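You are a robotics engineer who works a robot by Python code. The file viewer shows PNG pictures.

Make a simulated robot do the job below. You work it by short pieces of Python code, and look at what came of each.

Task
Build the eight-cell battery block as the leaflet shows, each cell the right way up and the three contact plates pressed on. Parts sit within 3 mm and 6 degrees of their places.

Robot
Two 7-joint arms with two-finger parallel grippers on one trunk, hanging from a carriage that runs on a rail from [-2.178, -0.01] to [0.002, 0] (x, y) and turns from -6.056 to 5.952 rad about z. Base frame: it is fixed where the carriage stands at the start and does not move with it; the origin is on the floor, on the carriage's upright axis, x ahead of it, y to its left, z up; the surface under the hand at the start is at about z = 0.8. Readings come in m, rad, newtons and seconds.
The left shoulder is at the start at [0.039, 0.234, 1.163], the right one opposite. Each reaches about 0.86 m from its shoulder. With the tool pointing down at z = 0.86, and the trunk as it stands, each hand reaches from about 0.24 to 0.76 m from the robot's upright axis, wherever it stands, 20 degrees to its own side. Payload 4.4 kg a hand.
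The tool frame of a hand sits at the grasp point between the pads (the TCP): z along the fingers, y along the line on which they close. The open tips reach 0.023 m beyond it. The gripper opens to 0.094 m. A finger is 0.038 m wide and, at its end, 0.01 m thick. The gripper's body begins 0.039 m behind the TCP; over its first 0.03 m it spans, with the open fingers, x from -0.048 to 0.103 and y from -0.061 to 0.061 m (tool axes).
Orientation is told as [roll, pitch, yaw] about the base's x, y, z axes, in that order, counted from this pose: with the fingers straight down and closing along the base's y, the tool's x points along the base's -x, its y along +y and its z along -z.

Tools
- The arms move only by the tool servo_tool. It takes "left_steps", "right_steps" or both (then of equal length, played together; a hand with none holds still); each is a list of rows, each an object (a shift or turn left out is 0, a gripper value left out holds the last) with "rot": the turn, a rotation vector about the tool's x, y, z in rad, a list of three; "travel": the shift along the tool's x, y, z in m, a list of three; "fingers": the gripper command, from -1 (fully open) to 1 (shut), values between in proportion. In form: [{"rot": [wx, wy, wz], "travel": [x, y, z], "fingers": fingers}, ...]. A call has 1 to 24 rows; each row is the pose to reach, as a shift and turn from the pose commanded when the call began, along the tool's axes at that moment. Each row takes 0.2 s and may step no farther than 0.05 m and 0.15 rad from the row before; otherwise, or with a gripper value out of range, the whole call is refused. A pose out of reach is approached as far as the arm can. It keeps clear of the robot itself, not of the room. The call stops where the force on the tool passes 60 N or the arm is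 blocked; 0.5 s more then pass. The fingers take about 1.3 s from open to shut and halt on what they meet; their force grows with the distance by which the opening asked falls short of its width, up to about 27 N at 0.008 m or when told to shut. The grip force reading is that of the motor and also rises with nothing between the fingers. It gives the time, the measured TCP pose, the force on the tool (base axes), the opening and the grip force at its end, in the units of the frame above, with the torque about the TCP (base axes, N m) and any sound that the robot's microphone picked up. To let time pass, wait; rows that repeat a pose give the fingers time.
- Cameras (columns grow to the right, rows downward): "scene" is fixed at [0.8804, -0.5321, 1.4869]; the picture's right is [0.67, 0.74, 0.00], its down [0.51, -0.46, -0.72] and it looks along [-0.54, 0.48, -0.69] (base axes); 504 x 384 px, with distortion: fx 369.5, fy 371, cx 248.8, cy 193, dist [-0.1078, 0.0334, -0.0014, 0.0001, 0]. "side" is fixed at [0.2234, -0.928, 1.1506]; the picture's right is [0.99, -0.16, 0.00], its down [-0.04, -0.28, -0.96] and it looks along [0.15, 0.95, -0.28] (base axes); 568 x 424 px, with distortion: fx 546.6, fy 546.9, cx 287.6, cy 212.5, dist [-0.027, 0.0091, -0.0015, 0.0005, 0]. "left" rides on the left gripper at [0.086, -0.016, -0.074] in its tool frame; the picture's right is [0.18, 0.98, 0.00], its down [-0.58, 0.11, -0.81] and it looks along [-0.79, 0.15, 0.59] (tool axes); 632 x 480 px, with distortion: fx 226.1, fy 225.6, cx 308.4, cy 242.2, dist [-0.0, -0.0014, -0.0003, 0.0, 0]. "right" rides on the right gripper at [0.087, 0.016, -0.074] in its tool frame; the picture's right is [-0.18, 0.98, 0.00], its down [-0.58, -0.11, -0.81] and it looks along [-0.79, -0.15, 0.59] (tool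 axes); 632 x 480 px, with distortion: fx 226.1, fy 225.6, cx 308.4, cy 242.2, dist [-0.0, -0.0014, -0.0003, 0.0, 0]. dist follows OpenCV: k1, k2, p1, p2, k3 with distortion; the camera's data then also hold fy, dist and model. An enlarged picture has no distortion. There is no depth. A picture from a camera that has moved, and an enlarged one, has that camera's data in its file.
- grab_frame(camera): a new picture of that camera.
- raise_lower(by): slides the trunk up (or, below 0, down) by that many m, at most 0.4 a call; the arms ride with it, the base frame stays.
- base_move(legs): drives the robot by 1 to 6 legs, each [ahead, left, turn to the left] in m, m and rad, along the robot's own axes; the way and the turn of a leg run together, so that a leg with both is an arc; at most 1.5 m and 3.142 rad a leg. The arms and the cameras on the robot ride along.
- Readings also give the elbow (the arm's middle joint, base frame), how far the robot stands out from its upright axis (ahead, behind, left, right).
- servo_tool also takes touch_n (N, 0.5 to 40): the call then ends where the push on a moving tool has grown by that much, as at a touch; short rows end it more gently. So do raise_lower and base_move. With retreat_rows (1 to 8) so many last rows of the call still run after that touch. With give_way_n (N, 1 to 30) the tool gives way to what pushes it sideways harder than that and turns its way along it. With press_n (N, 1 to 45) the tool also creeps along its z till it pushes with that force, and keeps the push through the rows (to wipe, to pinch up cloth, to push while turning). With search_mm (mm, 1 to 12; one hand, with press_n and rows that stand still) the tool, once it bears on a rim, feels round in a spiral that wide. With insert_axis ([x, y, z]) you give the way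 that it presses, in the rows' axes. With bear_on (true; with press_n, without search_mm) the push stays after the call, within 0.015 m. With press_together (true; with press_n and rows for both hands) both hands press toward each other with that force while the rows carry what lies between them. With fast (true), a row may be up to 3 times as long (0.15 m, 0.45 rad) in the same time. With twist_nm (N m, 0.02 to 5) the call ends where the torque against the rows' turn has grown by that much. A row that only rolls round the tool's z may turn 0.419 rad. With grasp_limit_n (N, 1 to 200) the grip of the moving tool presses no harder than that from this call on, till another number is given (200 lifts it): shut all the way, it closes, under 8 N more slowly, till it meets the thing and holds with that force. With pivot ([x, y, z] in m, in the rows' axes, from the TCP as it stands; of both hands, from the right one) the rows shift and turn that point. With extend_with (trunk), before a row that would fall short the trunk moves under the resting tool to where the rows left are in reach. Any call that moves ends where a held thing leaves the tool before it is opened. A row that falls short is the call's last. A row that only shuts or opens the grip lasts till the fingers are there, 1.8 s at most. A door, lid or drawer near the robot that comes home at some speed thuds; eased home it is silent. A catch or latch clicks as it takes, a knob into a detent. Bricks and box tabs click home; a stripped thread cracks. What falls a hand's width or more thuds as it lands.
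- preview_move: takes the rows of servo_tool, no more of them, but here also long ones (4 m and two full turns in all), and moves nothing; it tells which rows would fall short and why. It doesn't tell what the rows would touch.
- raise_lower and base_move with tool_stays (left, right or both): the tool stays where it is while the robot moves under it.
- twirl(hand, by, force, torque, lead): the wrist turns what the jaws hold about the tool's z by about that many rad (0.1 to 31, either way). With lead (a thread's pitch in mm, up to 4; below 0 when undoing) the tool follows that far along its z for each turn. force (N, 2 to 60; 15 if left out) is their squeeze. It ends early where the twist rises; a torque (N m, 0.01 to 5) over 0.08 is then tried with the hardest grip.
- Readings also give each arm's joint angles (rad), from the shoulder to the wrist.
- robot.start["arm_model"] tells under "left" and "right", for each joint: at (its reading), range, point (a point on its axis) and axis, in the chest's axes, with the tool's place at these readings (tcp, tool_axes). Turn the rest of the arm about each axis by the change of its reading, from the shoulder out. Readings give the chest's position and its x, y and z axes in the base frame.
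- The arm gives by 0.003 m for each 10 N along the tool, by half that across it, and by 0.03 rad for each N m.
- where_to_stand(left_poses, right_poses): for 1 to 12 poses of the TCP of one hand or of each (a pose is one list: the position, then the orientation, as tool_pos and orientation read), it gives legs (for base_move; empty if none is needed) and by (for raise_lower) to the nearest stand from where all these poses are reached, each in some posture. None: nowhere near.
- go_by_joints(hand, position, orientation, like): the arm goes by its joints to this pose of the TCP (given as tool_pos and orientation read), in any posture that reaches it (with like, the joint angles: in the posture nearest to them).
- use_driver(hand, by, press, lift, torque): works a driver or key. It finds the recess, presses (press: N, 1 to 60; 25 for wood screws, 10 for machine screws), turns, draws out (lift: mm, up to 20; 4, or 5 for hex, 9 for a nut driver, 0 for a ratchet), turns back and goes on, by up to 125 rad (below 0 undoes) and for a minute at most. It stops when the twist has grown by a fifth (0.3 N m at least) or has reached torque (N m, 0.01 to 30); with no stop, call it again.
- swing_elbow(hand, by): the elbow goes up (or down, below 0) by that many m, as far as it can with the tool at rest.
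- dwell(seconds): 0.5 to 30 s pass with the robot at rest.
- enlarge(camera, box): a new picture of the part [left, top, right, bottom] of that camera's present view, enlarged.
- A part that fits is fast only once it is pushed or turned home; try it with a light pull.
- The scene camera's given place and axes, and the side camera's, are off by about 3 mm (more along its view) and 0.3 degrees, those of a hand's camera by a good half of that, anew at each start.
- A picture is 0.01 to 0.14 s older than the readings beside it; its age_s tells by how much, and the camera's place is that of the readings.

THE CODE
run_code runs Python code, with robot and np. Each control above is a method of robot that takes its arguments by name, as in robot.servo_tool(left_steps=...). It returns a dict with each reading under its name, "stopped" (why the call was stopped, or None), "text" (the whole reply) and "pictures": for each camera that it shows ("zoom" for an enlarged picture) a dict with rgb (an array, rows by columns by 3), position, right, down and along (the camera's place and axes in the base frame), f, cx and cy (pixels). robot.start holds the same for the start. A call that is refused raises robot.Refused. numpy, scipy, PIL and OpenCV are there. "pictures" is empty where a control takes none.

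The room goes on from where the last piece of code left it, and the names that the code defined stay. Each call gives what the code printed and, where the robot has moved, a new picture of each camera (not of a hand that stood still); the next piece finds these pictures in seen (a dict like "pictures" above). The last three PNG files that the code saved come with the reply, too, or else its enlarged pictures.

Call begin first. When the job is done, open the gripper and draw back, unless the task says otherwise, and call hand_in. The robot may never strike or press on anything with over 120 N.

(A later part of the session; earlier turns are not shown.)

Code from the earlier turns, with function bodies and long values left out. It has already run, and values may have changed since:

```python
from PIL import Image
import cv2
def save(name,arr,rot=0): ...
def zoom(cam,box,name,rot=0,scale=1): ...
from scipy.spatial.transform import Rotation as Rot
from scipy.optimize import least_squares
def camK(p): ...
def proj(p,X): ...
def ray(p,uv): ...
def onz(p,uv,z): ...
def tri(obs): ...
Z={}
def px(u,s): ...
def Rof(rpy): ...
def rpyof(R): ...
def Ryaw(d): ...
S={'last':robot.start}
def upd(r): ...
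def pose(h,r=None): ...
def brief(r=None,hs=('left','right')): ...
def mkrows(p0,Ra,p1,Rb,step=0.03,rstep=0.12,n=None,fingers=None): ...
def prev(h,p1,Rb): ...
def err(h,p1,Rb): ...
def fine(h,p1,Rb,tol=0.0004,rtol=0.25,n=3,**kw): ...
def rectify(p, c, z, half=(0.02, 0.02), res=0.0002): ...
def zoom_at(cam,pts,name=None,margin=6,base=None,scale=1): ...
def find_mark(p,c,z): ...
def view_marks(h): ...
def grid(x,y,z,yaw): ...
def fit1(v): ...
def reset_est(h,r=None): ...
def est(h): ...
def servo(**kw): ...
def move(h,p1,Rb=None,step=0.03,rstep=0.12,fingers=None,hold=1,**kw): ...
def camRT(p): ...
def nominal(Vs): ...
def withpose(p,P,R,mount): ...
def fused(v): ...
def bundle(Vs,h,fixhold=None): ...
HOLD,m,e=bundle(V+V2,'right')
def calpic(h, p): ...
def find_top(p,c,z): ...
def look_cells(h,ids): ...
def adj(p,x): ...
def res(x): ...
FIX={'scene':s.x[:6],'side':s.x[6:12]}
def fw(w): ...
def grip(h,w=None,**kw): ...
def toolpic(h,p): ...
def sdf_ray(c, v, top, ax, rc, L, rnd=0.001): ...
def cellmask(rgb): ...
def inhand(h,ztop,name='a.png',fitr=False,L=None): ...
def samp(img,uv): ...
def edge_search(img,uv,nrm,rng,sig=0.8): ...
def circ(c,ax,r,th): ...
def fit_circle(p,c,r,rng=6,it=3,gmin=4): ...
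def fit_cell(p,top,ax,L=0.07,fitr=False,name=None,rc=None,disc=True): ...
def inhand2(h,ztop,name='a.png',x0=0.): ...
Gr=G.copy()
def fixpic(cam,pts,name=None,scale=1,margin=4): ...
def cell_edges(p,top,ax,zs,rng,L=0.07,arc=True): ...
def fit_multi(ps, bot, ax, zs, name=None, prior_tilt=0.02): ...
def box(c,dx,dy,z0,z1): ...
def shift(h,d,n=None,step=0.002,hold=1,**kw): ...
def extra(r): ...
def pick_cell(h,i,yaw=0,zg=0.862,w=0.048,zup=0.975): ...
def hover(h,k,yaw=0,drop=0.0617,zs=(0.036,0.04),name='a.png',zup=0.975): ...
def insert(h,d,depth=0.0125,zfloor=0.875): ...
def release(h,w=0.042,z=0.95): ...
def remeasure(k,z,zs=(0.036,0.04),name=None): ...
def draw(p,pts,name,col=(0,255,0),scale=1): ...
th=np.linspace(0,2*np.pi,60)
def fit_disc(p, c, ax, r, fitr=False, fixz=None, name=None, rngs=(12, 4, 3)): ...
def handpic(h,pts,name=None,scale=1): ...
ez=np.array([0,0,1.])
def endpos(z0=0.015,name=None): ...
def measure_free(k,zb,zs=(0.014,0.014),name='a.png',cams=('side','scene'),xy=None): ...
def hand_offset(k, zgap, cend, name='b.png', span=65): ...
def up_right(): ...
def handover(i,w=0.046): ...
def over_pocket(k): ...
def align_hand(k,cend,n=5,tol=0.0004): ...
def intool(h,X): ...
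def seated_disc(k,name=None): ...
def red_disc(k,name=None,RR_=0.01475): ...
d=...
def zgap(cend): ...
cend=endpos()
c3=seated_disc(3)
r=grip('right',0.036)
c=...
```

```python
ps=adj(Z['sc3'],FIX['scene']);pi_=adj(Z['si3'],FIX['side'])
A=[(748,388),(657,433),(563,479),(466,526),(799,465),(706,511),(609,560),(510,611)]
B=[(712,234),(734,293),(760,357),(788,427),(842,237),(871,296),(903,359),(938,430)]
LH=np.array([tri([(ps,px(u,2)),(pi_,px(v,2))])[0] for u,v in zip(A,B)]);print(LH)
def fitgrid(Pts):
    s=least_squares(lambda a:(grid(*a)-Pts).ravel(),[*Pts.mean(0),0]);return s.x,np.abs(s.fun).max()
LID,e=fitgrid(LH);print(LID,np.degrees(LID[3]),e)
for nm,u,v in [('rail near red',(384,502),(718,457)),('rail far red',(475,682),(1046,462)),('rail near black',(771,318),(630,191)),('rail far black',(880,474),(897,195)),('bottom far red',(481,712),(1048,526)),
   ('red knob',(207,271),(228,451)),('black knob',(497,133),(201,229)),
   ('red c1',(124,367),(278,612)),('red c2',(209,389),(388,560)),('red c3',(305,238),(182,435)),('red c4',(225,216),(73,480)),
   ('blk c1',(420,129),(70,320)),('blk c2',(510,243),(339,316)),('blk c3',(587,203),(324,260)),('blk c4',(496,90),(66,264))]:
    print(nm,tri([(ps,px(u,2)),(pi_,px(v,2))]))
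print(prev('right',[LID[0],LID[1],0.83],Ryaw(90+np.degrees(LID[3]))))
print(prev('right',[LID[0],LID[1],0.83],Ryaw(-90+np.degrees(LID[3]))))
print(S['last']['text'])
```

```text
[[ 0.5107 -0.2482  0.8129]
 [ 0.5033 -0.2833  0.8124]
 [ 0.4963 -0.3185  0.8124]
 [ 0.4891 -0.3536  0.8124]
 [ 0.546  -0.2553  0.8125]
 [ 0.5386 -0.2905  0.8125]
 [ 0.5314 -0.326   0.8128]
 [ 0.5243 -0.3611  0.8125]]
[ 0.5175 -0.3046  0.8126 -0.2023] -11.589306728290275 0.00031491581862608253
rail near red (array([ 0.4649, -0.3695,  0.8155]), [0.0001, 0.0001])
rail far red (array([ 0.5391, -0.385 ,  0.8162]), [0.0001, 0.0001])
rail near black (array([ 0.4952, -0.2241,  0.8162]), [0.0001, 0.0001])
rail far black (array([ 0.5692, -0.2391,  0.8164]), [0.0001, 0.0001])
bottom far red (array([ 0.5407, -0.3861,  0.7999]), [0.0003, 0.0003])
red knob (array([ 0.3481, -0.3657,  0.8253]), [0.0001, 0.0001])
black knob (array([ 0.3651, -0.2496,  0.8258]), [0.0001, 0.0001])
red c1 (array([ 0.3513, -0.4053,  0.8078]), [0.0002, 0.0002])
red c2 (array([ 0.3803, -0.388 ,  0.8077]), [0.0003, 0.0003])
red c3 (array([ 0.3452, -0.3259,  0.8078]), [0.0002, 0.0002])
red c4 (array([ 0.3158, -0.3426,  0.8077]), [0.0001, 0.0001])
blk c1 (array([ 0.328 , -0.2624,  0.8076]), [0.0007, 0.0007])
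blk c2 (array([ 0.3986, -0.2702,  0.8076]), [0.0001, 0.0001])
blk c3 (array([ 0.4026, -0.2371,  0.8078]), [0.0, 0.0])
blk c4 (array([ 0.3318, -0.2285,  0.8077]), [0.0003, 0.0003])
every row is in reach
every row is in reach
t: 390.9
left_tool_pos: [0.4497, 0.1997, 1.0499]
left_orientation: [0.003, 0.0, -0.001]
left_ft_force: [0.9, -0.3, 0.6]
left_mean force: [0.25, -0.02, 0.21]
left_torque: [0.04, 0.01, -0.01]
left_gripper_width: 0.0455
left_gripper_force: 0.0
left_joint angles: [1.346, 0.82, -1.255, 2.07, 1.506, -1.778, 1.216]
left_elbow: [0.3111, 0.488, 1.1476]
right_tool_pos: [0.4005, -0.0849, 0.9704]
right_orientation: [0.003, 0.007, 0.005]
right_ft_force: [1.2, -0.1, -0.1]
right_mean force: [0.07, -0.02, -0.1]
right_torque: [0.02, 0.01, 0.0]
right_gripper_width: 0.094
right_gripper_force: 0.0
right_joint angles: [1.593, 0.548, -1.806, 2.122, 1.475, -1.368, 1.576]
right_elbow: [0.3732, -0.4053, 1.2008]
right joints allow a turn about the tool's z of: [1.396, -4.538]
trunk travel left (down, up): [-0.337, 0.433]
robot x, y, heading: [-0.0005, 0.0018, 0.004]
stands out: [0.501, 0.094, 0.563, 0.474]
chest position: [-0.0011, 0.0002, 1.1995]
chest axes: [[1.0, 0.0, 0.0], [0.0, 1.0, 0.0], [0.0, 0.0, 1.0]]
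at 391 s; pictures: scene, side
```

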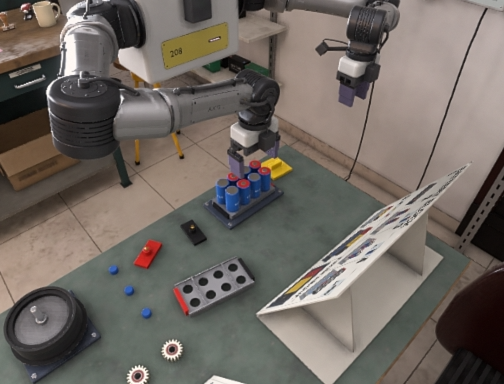

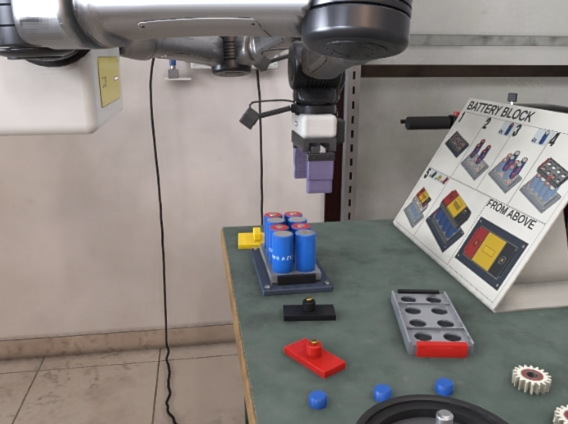

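```python
yl=np.degrees(LID[3])-90
move('right',[0.45,-0.2,1.0],Ryaw(-40),hold=0)
move('right',[LID[0],LID[1],0.92],Ryaw(yl),hold=3)
def lid_holes(p,L,r=0.0095,name=None,ids=range(8)):
    out={};Gl=grid(*L);im=p['rgb'].copy()
    for i in ids:
        uv=proj(p,Gl[i])[0];H,W=im.shape[:2]
        if not(10<uv[0]<W-10 and 10<uv[1]<H-10): continue
        try: c,rr,q=fit_circle(p,Gl[i],r,rng=9,gmin=10)
        except Exception as e: continue
        if q>0.55:
            out[i]=c
            for u in proj(p,circ(c,ez,rr,th)): cv2.circle(im,tuple(np.round(u).astype(int)),1,(0,255,0),-1)
        print(i,((c-Gl[i])*1000).round(2),round(rr*2000,2),round(q,2))
    if name: Image.fromarray(im).save(name)
    return out
p=calpic('right',zoom_at('right',box(LID,.055,.085,0.80,0.816)))
o=lid_holes(p,LID,name='a.png')
brief(hs=['right'])
```

```text
0 [-0.43 -0.25  0.  ] 21.6 0.98
1 [-0.43 -0.11  0.  ] 21.52 0.97
2 [-0.45  0.05  0.  ] 21.42 0.93
3 [-0.44  0.27  0.  ] 21.35 0.92
4 [-0.57 -0.23  0.  ] 21.58 0.96
5 [-0.59 -0.11  0.  ] 21.55 0.99
6 [-0.59  0.05  0.  ] 21.45 0.9
7 [-0.56  0.25  0.  ] 21.38 0.87
R t 395.0 p [ 0.5181 -0.304   0.9201] rpy [  -0.1    0.  -101.6] F [0.1, 0.0, 0.5] T [-0.01, 0.01, 0.01] w 0.094 gf 0.1 q [ 1.46  0.93 -1.75  1.75  1.46 -1.32  2.61]
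at 395 s; pictures: scene, right, side, a.png
```

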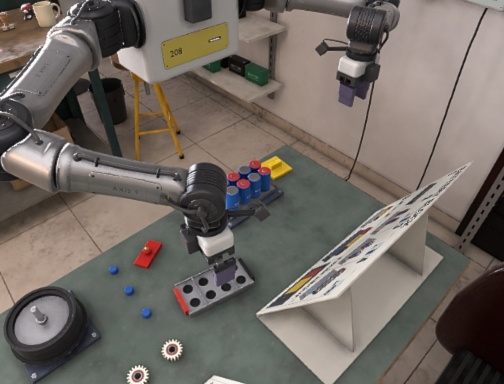

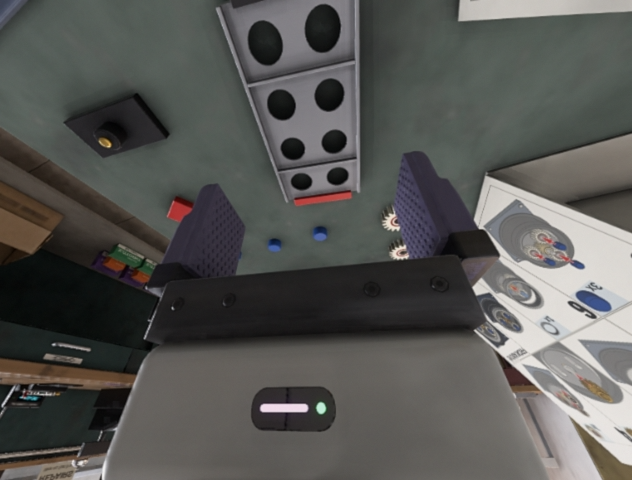

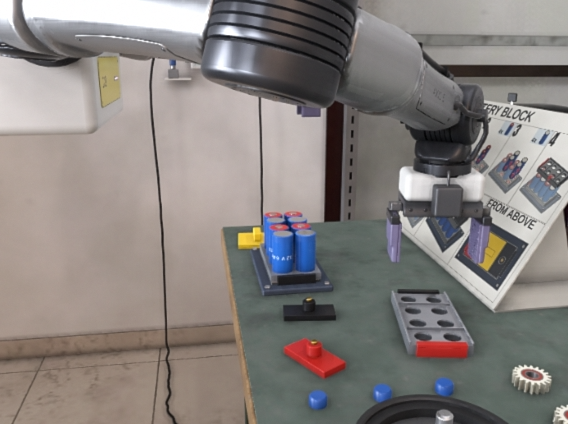

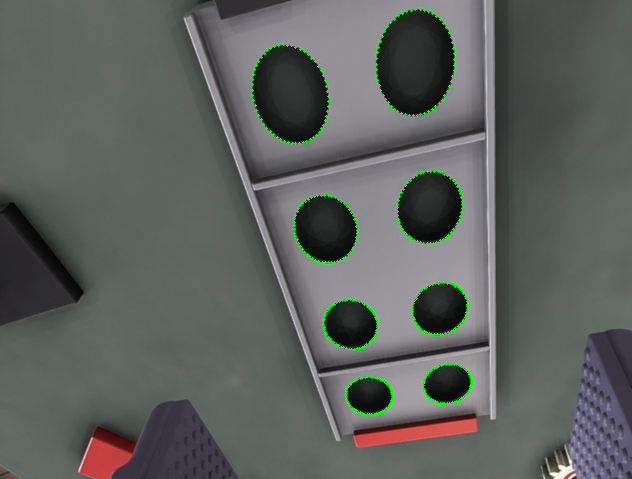

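```python
move('right',[LID[0]-0.0003,LID[1],0.86],Ryaw(yl),step=0.015,hold=0)
r=move('right',[LID[0]-0.0003,LID[1],0.8265],Ryaw(yl),step=0.003,hold=2,touch_n=4)
if not r['stopped']:
    r=grip('right');brief(hs=['right'])
    r=move('right',[LID[0],LID[1],0.86],Ryaw(yl),step=0.008,hold=0)
    r=move('right',[LID[0],LID[1],0.97],Ryaw(yl),step=0.02,hold=2);brief(hs=['right'])
def fit_holes3d(p,centres,rad,a0,frame,name=None,rngs=(8,4,3),gmin=12):
    # 6-dof fit of a plate with circular holes; frame(a)->(origin,R)
    a=np.array(a0,float);t=np.linspace(0,2*np.pi,60,endpoint=False);ring=np.c_[np.cos(t),np.sin(t),0*t]*rad
    H,W=p['rgb'].shape[:2]
    for rng in rngs:
        o,R=frame(a);E=[];I=[]
        for i,c in enumerate(centres):
            uv=proj(p,o+(c+ring)@R.T);tg=np.roll(uv,-1,0)-np.roll(uv,1,0);n=np.c_[tg[:,1],-tg[:,0]];n/=np.linalg.norm(n,axis=1,keepdims=True)
            ok=(uv[:,0]>8)&(uv[:,0]<W-8)&(uv[:,1]>8)&(uv[:,1]<H-8)
            e,g=edge_search(p['rgb'],uv,n,rng);ok&=g>gmin;E.append(e[ok]);I+=[i]*int(ok.sum())
        E=np.vstack(E);I=np.array(I);cc,v=ray(p,E);C=np.array(centres)[I]
        def res(a):
            o,R=frame(a);cl=(cc-o)@R;vl=v@R;Q=cl+vl*(-cl[2]/vl[:,2])[:,None]
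            return (np.linalg.norm(Q-C,axis=1)-rad)*1000
        s=least_squares(res,a,x_scale=0.001,loss='cauchy',f_scale=0.1);a=s.x
    if name:
        im=p['rgb'].copy()
        for q,r_ in zip(E,s.fun): cv2.circle(im,tuple(np.round(q).astype(int)),1,(0,255,0) if abs(r_)<.2 else(255,255,0),-1)
        Image.fromarray(im).save(name)
    return a,int((np.abs(s.fun)<.2).sum())
LIDC=[np.array([x,y,0.]) for x in(.054,.018,-.018,-.054) for y in(-.018,.018)]
def lid_inhand(name='a.png',a0=None):
    p=handpic('right',box([0,0],.075,.045,0.008,0.016))
    fr=lambda a:(a[:3],Rot.from_rotvec(a[3:6]).as_matrix())
    a,n=fit_holes3d(p,LIDC,0.0108,[0,0,0.0139,0,0,0] if a0 is None else a0,fr,name,rngs=(12,5,3))
    print('lid in hand',(a[:3]*1000).round(2),np.degrees(a[3:]).round(2),n);return a
la=lid_inhand()
```

```text
R t 401.0 p [ 0.5178 -0.3041  0.826 ] rpy [   0.     0.  -101.5] F [0.3, 0.0, 0.6] T [-0.03, 0.02, -0.01] w 0.0777 gf 26.4 q [ 1.35  0.86 -1.86  1.62  1.38 -1.13  2.6 ]
R t 404.0 p [ 0.5177 -0.3048  0.9705] rpy [  -0.1    0.  -101.5] F [0.5, -0.2, -0.2] T [-0.01, -0.02, -0.01] w 0.0777 gf 27.0 q [ 1.56  0.95 -1.75  1.79  1.52 -1.39  2.61]
lid in hand [ 0.08 -0.35 14.25] [-0.06  0.21 -0.02] 330
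at 404 s; pictures: scene, right, side, a.png
```

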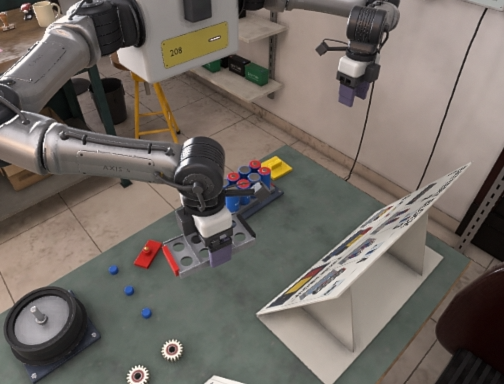

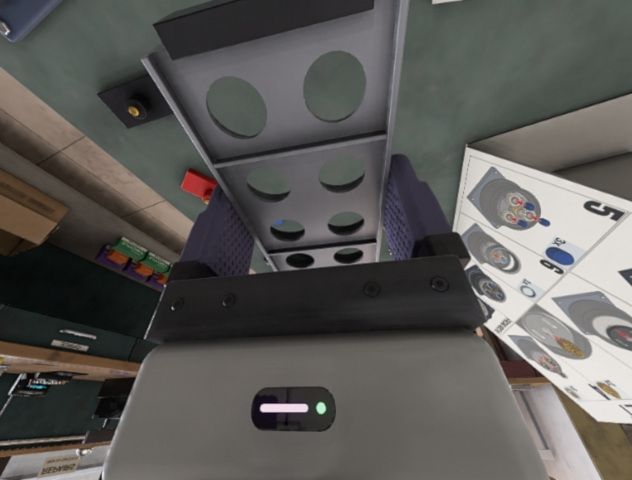

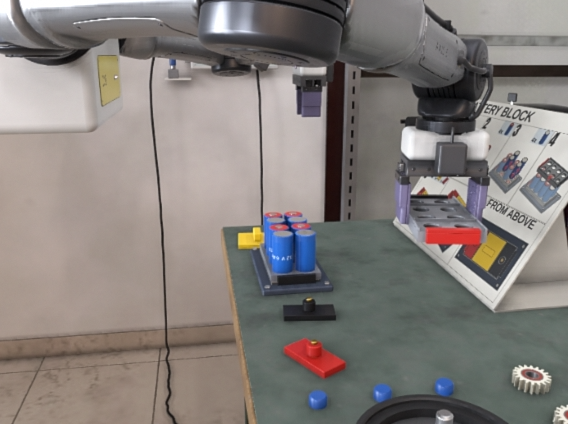

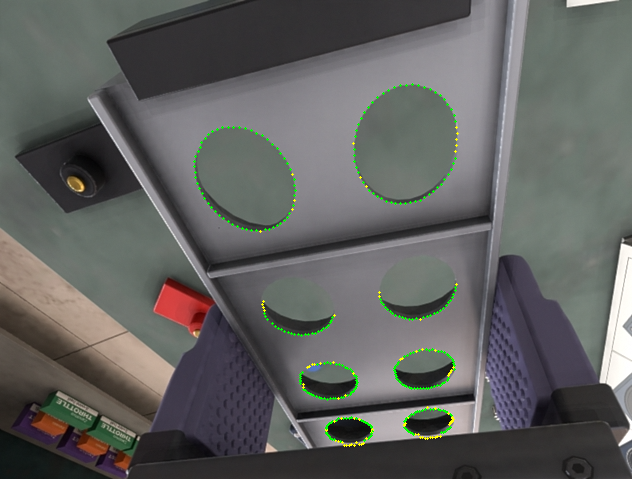

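```python
yh=90+np.degrees(HOLD[3])
move('right',[0.46,-0.24,0.97],Ryaw(-60),step=0.02,rstep=0.1,hold=0)
move('right',[0.42,-0.18,0.97],Ryaw(30),step=0.02,rstep=0.1,hold=0)
move('right',[HOLD[0],HOLD[1],0.97],Ryaw(yh),step=0.02,rstep=0.1,hold=2)
la=lid_inhand(None)
r=move('right',[HOLD[0],HOLD[1],0.8845+0.0265+0.004],Ryaw(yh),step=0.005,hold=3,touch_n=3)
brief(hs=['right'])
ps=fixpic('scene',box(HOLD,.045,.085,0.85,0.905),'a.png',1.8)
pi_=fixpic('side',box(HOLD,.045,.085,0.85,0.905),'b.png',1.6)
p=handpic('right',box([0,0],.09,.045,0.008,0.016),'c.png',1.5)
```

```text
lid in hand [ 0.01 -0.33 14.6 ] [-0.1  -0.03 -0.04] 216
R t 415.3 p [ 0.3624 -0.0832  0.9147] rpy [ 0.  -0.1 90.3] F [-0.3, 1.0, -0.2] T [-0.01, 0.03, 0.02] w 0.0777 gf 26.7 q [ 1.53  0.52 -1.92  2.2   1.32 -1.3   0.14]
at 415 s; pictures: scene, right, side, a.png, b.png, c.png
```

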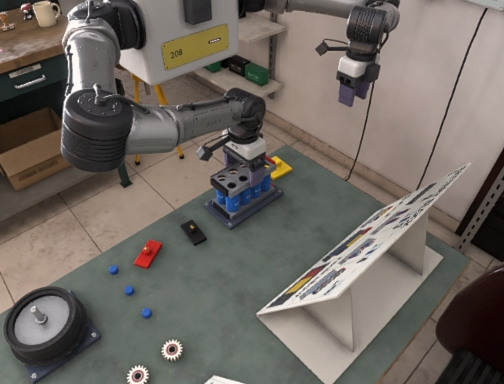

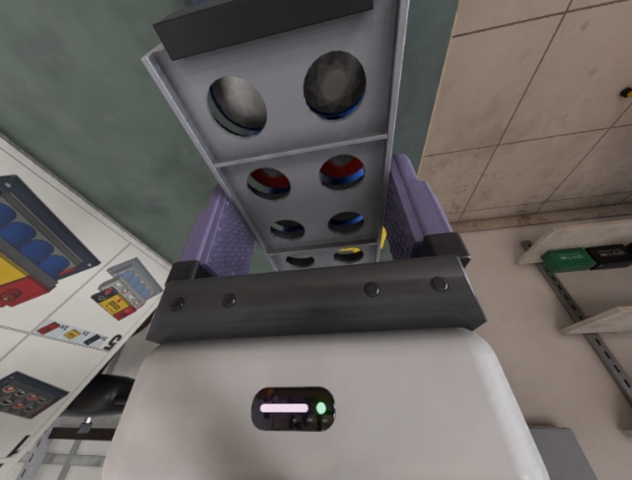

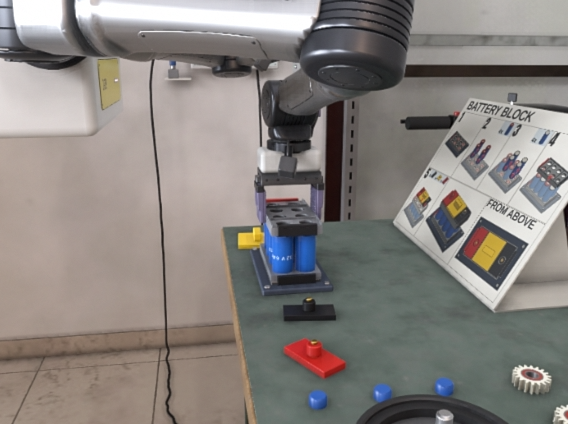

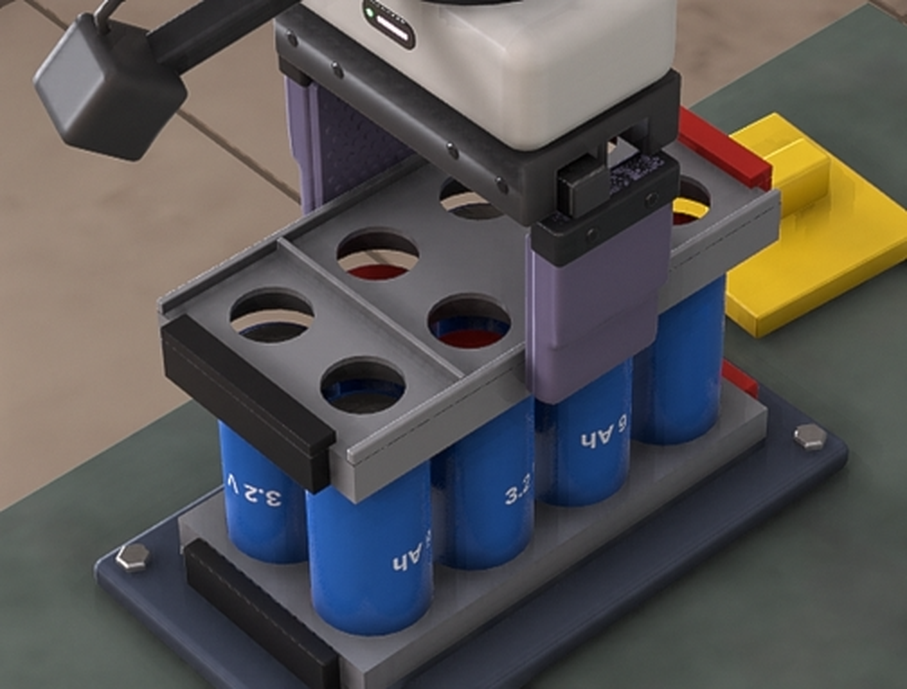

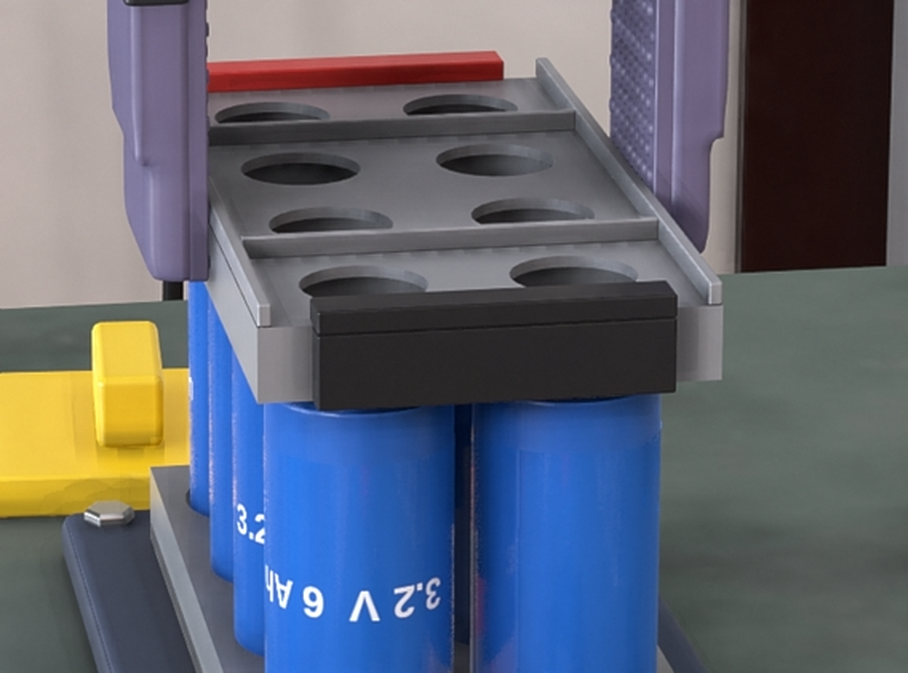

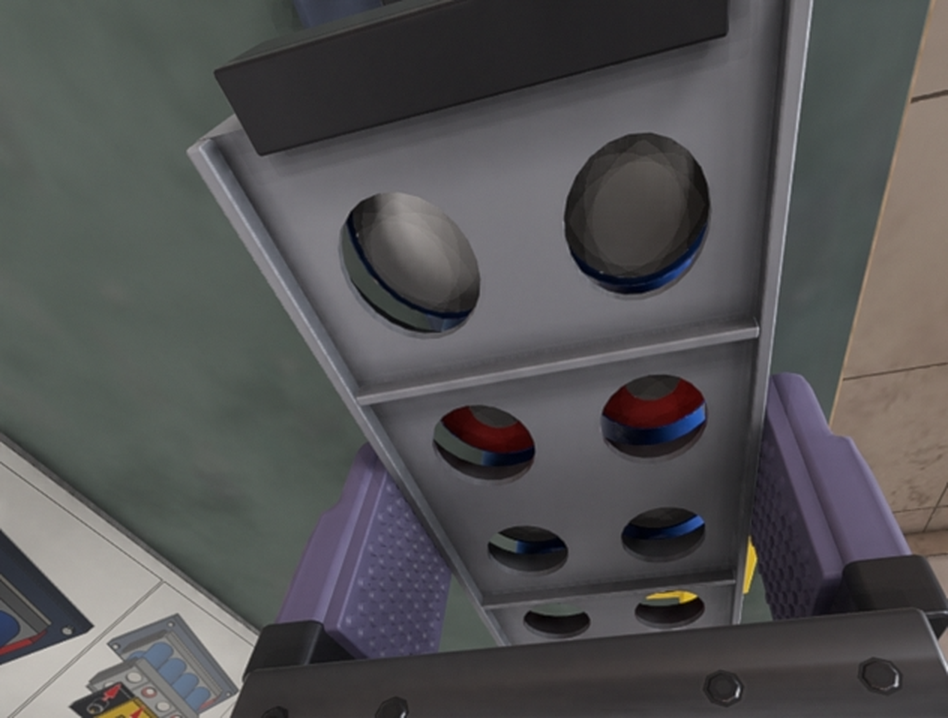

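```python
def fit_lid_fixed(z0,name='a.png',xy=None,rngs=(8,4,3)):
    ps=[fixpic(cam,box(HOLD,.04,.075,z0-0.004,z0+0.004)) for cam in('scene','side')]
    a=np.r_[HOLD[:2] if xy is None else xy,z0,0,0,HOLD[3]];t=np.linspace(0,2*np.pi,60,endpoint=False);rad=0.0108;ring=np.c_[np.cos(t),np.sin(t),0*t]*rad
    C0=grid(0,0,0,0);fr=lambda a:(a[:3],Rot.from_rotvec(a[3:6]).as_matrix())
    for rng in rngs:
        o,R=fr(a);D=[]
        for p in ps:
            E=[];I=[]
            for i,c in enumerate(C0):
                uv=proj(p,o+(c+ring)@R.T);tg=np.roll(uv,-1,0)-np.roll(uv,1,0);n=np.c_[tg[:,1],-tg[:,0]];n/=np.linalg.norm(n,axis=1,keepdims=True)
                e,g=edge_search(p['rgb'],uv,n,rng);ok=g>10;E.append(e[ok]);I+=[i]*int(ok.sum())
            E=np.vstack(E);cc,v=ray(p,E);D.append((E,cc,v,C0[np.array(I)]))
        def res(a):
            o,R=fr(a);out=[]
            for (E,cc,v,C),p in zip(D,ps):
                cl=(cc-o)@R;vl=v@R;Q=cl+vl*(-cl[2]/vl[:,2])[:,None];u=Q-C;n=np.linalg.norm(u,axis=1);u/=n[:,None]
                w=np.sqrt(1/(1+(np.einsum('ij,ij->i',u,vl)/vl[:,2])**2))
                out.append((n-rad)*1000*w)
            return np.concatenate(out+[a[3:5]/0.01*0.1])
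        s=least_squares(res,a,x_scale=0.001,loss='cauchy',f_scale=0.1);a=s.x
    ims=[];k=0
    for (E,cc,v,C),p in zip(D,ps):
        im=p['rgb'].copy()
        for q in E: cv2.circle(im,tuple(np.round(q).astype(int)),1,(0,255,0) if abs(s.fun[k])<.2 else(255,255,0),-1);k+=1
        ims.append(cv2.resize(im,(int(im.shape[1]*420/im.shape[0]),420)))
    if name: Image.fromarray(np.hstack(ims)).save(name)
    print('lid off',((a[:2]-HOLD[:2])*1000).round(2),'z',a[2].round(4),'rot',np.degrees(a[3:]-[0,0,HOLD[3]]).round(2),(np.abs(s.fun)<.2).sum())
    return a
a=fit_lid_fixed(0.9003)
```

```text
lid off [ 0.87 -0.74] z 0.9007 rot [-0.01  0.12  0.14] 550
at 415 s; pictures: a.png
```

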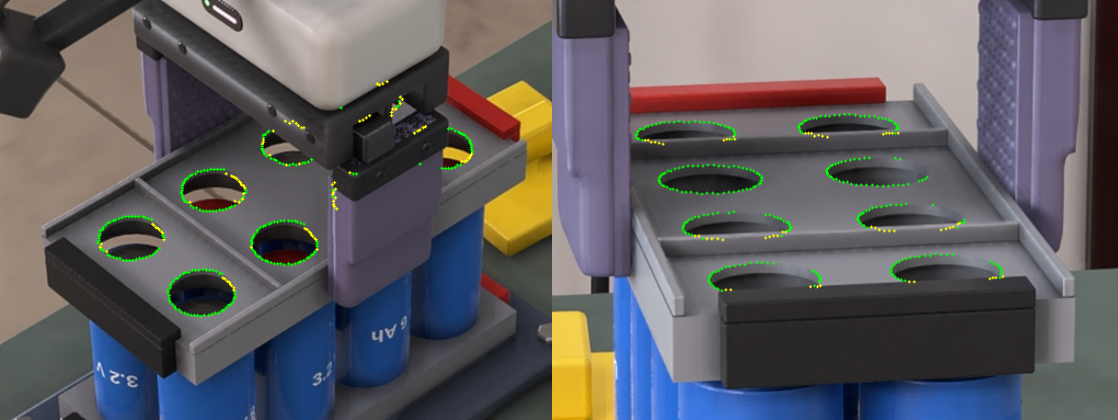

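```python
shift('right',[-0.0009,0.001,-0.0015],hold=3)
a=fit_lid_fixed(0.899,None)
r=shift('right',[0,0,-0.014],step=0.0008,touch_n=5);brief(hs=['right'])
z=r['right_tool_pos'][2]-0.0142
a=fit_lid_fixed(z)
pi_=fixpic('side',box(HOLD,.045,.085,0.85,0.905),'b.png',1.6)
```

```text
lid off [-1.23  2.46] z 0.8981 rot [ 0.15  0.23 -0.14] 300
R t 420.6 p [ 0.3628 -0.0826  0.9003] rpy [ 0.  -0.1 90.3] F [0.0, 0.5, 0.6] T [0.07, 0.0, -0.03] w 0.0777 gf 27.1 q [ 1.5   0.52 -1.94  2.18  1.29 -1.28  0.14]
lid off [0.24 0.07] z 0.8861 rot [-0.01  0.13  0.15] 558
at 421 s; pictures: scene, right, side, a.png, b.png
```

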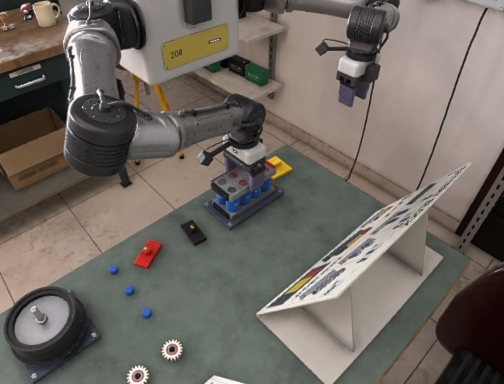

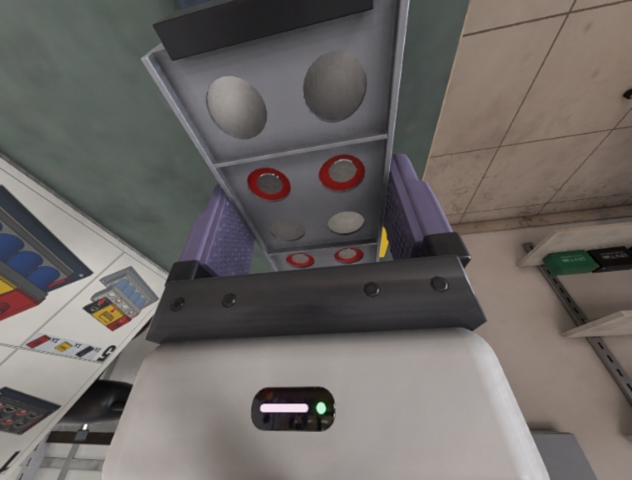

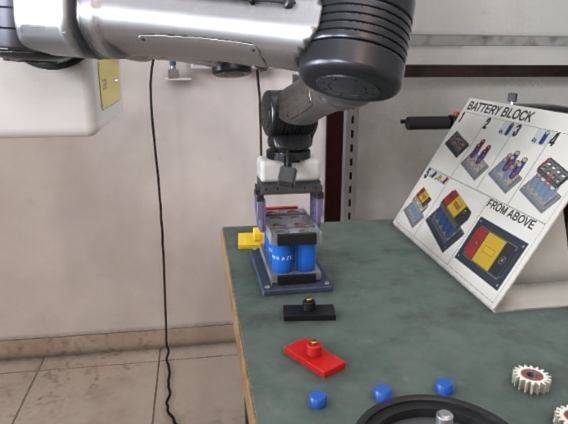

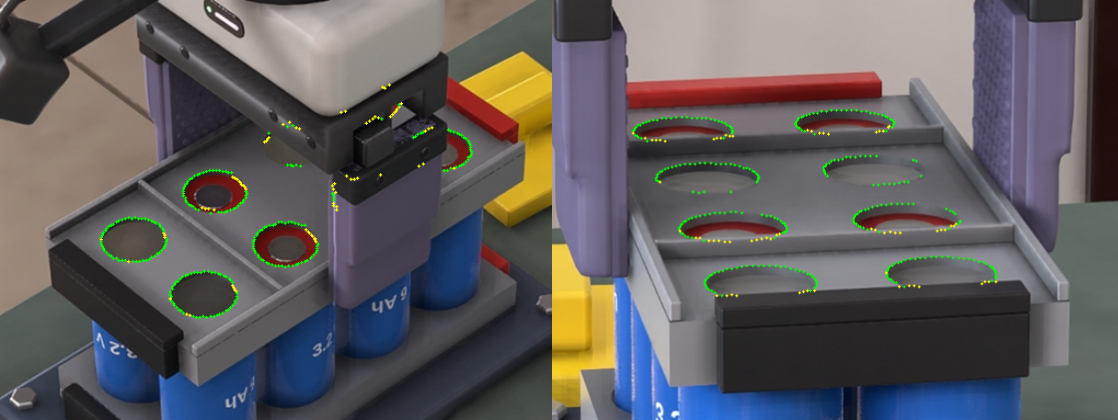

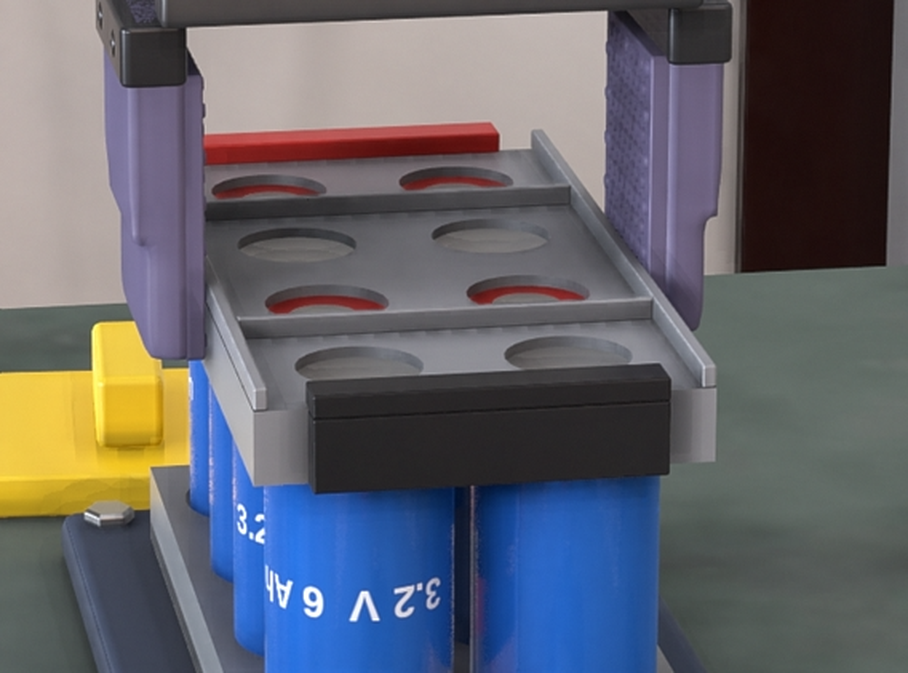

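```python
r=servo(right_steps=[{}]*10,press_n=15);brief(hs=['right']);print(extra(r))
a=fit_lid_fixed(0.886,None)
shift('right',[0,0,0.003],hold=1) if r['right_ft_force'][2]>12 and False else None
r=grip('right',0.094);brief(hs=['right']);print(extra(r))
p,R=est('right')
move('right',[p[0],p[1],0.94],None,step=0.01,hold=0)
move('right',[HOLD[0],HOLD[1],0.99],None,step=0.02,hold=0)
move('right',[HOLD[0]-0.01,HOLD[1],0.99],Ryaw(0),hold=3)
a=fit_lid_fixed(0.886)
p=calpic('right',zoom_at('right',box(HOLD,.045,.085,0.886,0.89)))
im,X,Y=rectify(p,HOLD[:2],0.8895,(0.05,0.09),0.00015);Image.fromarray(im).save('b.png')
ps=fixpic('scene',box(HOLD,.045,.085,0.85,0.895),'c.png',1.8)
```

```text
R t 422.9 p [ 0.3628 -0.0825  0.9002] rpy [ 0.  -0.1 90.4] F [-3.5, -1.6, 17.0] T [-0.09, 0.07, 0.0] w 0.0777 gf 26.3 q [ 1.5   0.52 -1.93  2.18  1.29 -1.28  0.14]
{'left_mean force': [-0.04, 0.03, -0.18], 'right_mean force': [-2.7, -1.18, 13.95]}
lid off [0.3  0.14] z 0.886 rot [0.06 0.11 0.18] 550
R t 424.6 p [ 0.3626 -0.0824  0.9004] rpy [-0.1  0.  90.3] F [-0.3, 0.5, -0.9] T [-0.02, 0.01, 0.02] w 0.0936 gf 0.2 q [ 1.5   0.52 -1.93  2.18  1.29 -1.28  0.14]
{'left_mean force': [-0.1, -0.05, -0.09], 'right_mean force': [0.01, -0.07, -0.03]}
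est off right [ 0.5  0.6 -4.6] [-0.1 -0.1 -0.1]
lid off [0.18 0.25] z 0.886 rot [0.06 0.12 0.  ] 808
at 431 s; pictures: scene, right, side, a.png, b.png, c.png
```

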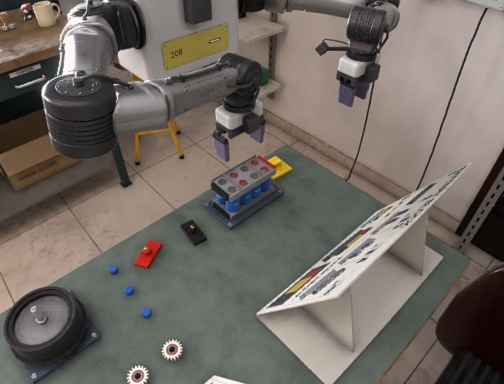

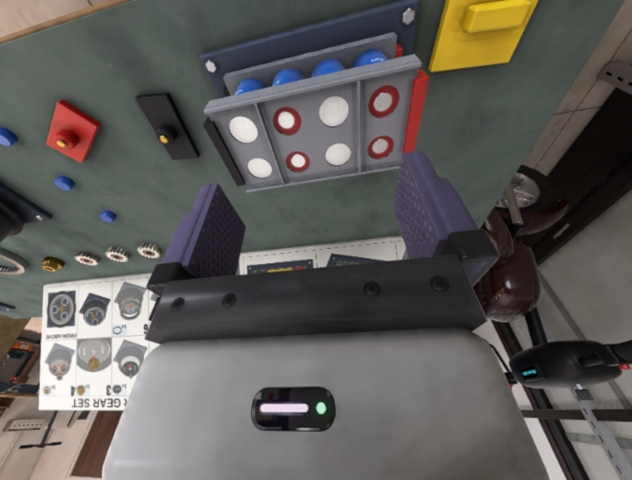

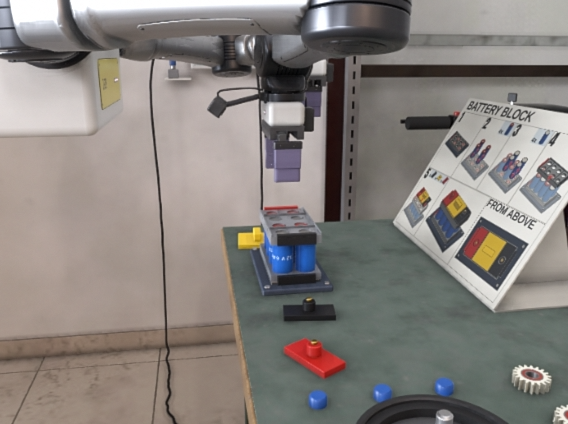

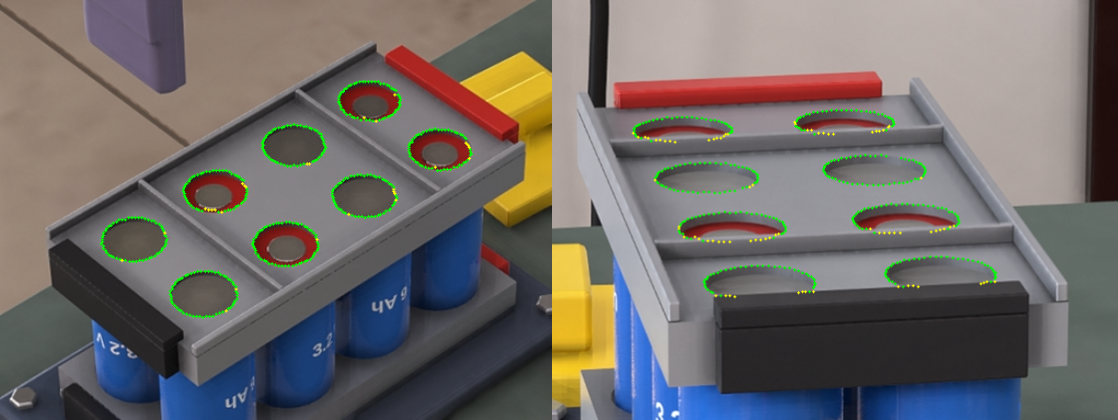

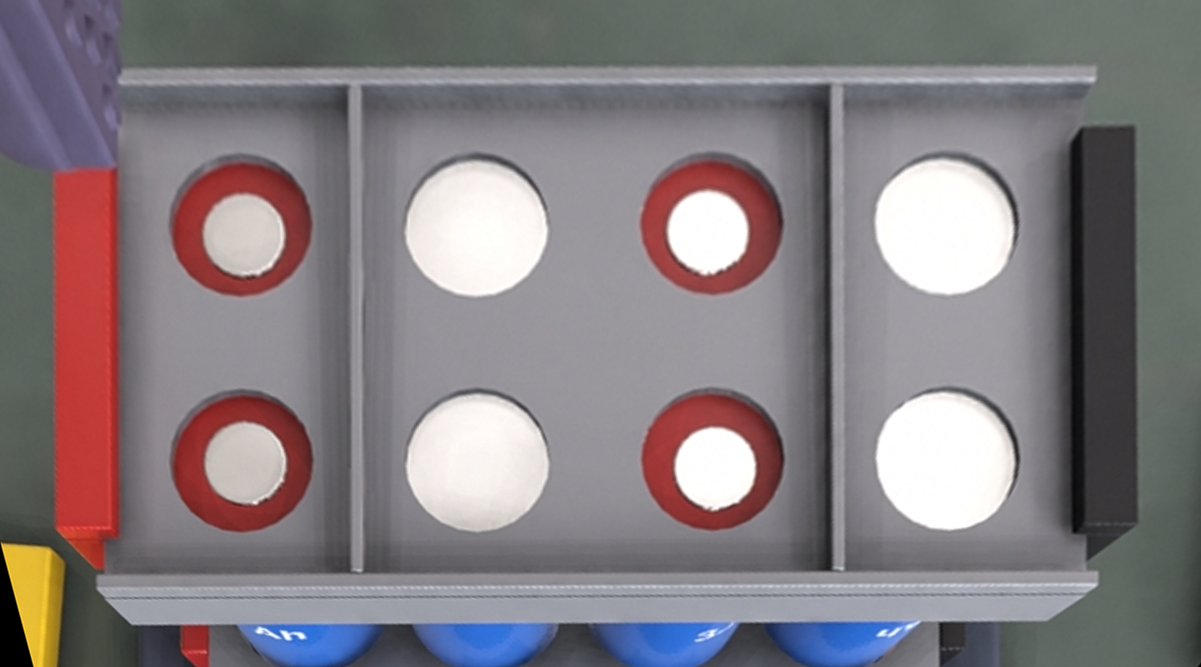

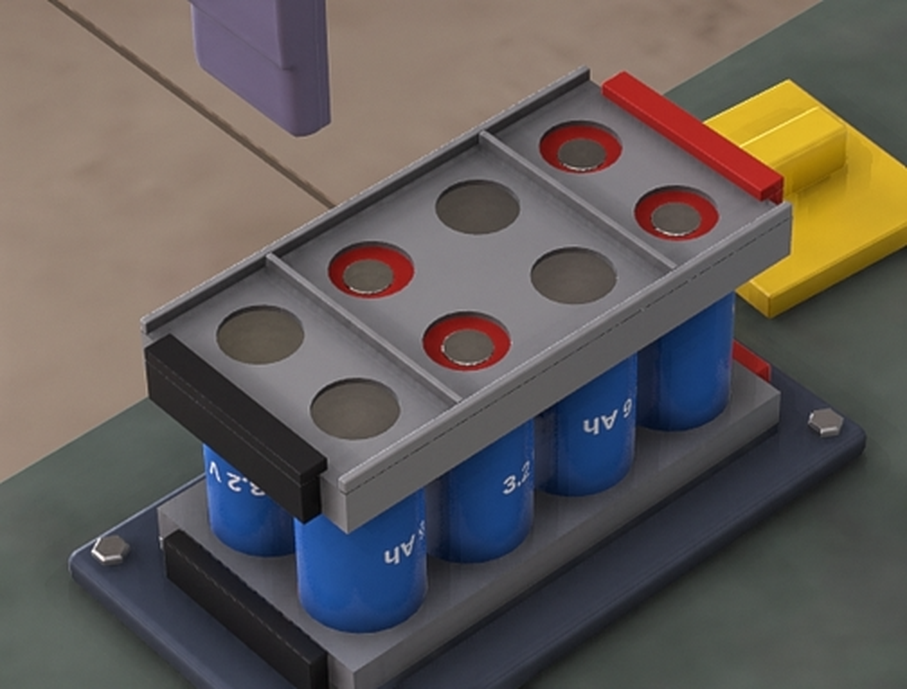

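```python
LIDP=a.copy()
from scipy.spatial import ConvexHull
def box_sdf_ray(c,v,o,R,hd,rnd=0.0006):
    cl=(c-o)@R;vl=v@R;t0=-(vl@cl);lo=t0-0.07;hi=t0+0.07
    def f(t):
        q=np.abs(cl+vl*t[:,None])-hd+rnd
        return np.linalg.norm(np.maximum(q,0),axis=1)+np.minimum(q.max(1),0)-rnd
    g=0.6180339887
    for i in range(34):
        m1=hi-g*(hi-lo);m2=lo+g*(hi-lo);k=f(m1)<f(m2)
        hi=np.where(k,m2,hi);lo=np.where(k,lo,m1)
    return f((lo+hi)/2)
def fit_box(ps,a0,dims,free='pose',name=None,rngs=(9,4,3),gmin=10,tiltw=0.01,up=1):
    # a: centre(3), rotvec(3), dims(3)
    a=np.r_[a0,dims].astype(float);aa=a.copy();sg=np.array([[i,j,k] for i in(-1,1) for j in(-1,1) for k in(-1,1)])
    for rng in rngs:
        R=Rot.from_rotvec(a[3:6]).as_matrix();D=[]
        for p in ps:
            uv=proj(p,a[:3]+(sg*(a[6:]/2-0.0002))@R.T);h=ConvexHull(uv).vertices;P=[];N=[];H,W=p['rgb'].shape[:2]
            for i in range(len(h)):
                u0,u1=uv[h[i]],uv[h[(i+1)%len(h)]];L=np.linalg.norm(u1-u0);t=(u1-u0)/L
                for s_ in np.arange(6,L-6,5): P.append(u0+t*s_);N.append([t[1],-t[0]])
            P=np.array(P);N=np.array(N);ok=(P[:,0]>5)&(P[:,0]<W-5)&(P[:,1]>5)&(P[:,1]<H-5)
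            e,g=edge_search(p['rgb'],P,N,rng);e=e[ok&(g>gmin)];D.append((e,*ray(p,e)))
        def res(a):
            R=Rot.from_rotvec(a[3:6]).as_matrix()
            return np.concatenate([box_sdf_ray(c,v,a[:3],R,a[6:]/2)*1000 for e,c,v in D]+[(a[3:5]-aa[3:5])/tiltw*0.1,(a[6:]-aa[6:])*(10 if free=='all' else 1e5)])
        s=least_squares(res,a,x_scale=0.001,loss='cauchy',f_scale=0.15) if free=='all' else None
        if s is None:
            s=least_squares(lambda b:res(np.r_[b,aa[6:]]),a[:6],x_scale=0.001,loss='cauchy',f_scale=0.15);a=np.r_[s.x,aa[6:]]
        else: a=s.x
    if name:
        ims=[];k=0
        for (E,_,_),p in zip(D,ps):
            im=p['rgb'].copy()
            for q in E: cv2.circle(im,tuple(np.round(q).astype(int)),1,(0,255,0) if abs(s.fun[k])<.25 else(255,0,255),-1);k+=1
            ims.append(cv2.resize(im,(int(im.shape[1]*380/im.shape[0]),380)))
        Image.fromarray(np.hstack(ims)).save(name)
    print('box',a[:3].round(4),np.degrees(a[3:6]).round(2),(a[6:]*1000).round(2),'inl',(np.abs(s.fun)<.25).sum(),len(s.fun))
    return a
def both(c,hx,hy,z0,z1): return [fixpic(cam,box(c,hx,hy,z0,z1)) for cam in('scene','side')]
BK=fit_box(both([0.3652,-0.2496],.04,.025,0.80,0.828),[0.3652,-0.2496,0.804,0,0,np.radians(-6.6)],[0.072,0.034,0.008],'all','a.png',tiltw=0.001)
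RDp=fit_box(both([0.348,-0.3655],.035,.042,0.80,0.828),[0.348,-0.3655,0.804,0,0,np.radians(-60.3)],[0.072,0.034,0.008],'all','b.png',tiltw=0.001)
p=adj(Z['sc1'],FIX['scene']);Yc=onz(p,px([(593,174),(746,95),(887,201),(730,283)],2),0.8077);print(Yc,Yc.mean(0))
e1=Yc[3]-Yc[0];print(np.linalg.norm(e1),np.linalg.norm(Yc[1]-Yc[0]),np.degrees(np.arctan2(e1[1],e1[0])))
YL=fit_box([p,adj(Z['si1'],FIX['side'])],[*Yc.mean(0)[:2],0.804,0,0,np.arctan2(e1[1],e1[0])],[0.072,0.07,0.008],'all','c.png',tiltw=0.001)
```

```text
box [ 0.3652 -0.2497  0.8039] [ 0.02  0.02 -7.01] [71.37 34.13  8.8 ] inl 276 312
box [ 0.3481 -0.3658  0.804 ] [ -0.09   0.05 -60.18] [71.86 34.35  8.66] inl 276 285
[[0.2893 0.0352 0.8077]
 [0.2937 0.1042 0.8077]
 [0.3659 0.0986 0.8077]
 [0.3598 0.0303 0.8077]] [0.3272 0.0671 0.8077]
0.07069587591834743 0.06914657297889402 -3.972031169280167
box [0.3269 0.0669 0.8043] [-0.02  0.05 -4.31] [72.1  68.82  8.65] inl 125 134
at 431 s; pictures: a.png, b.png, c.png
```

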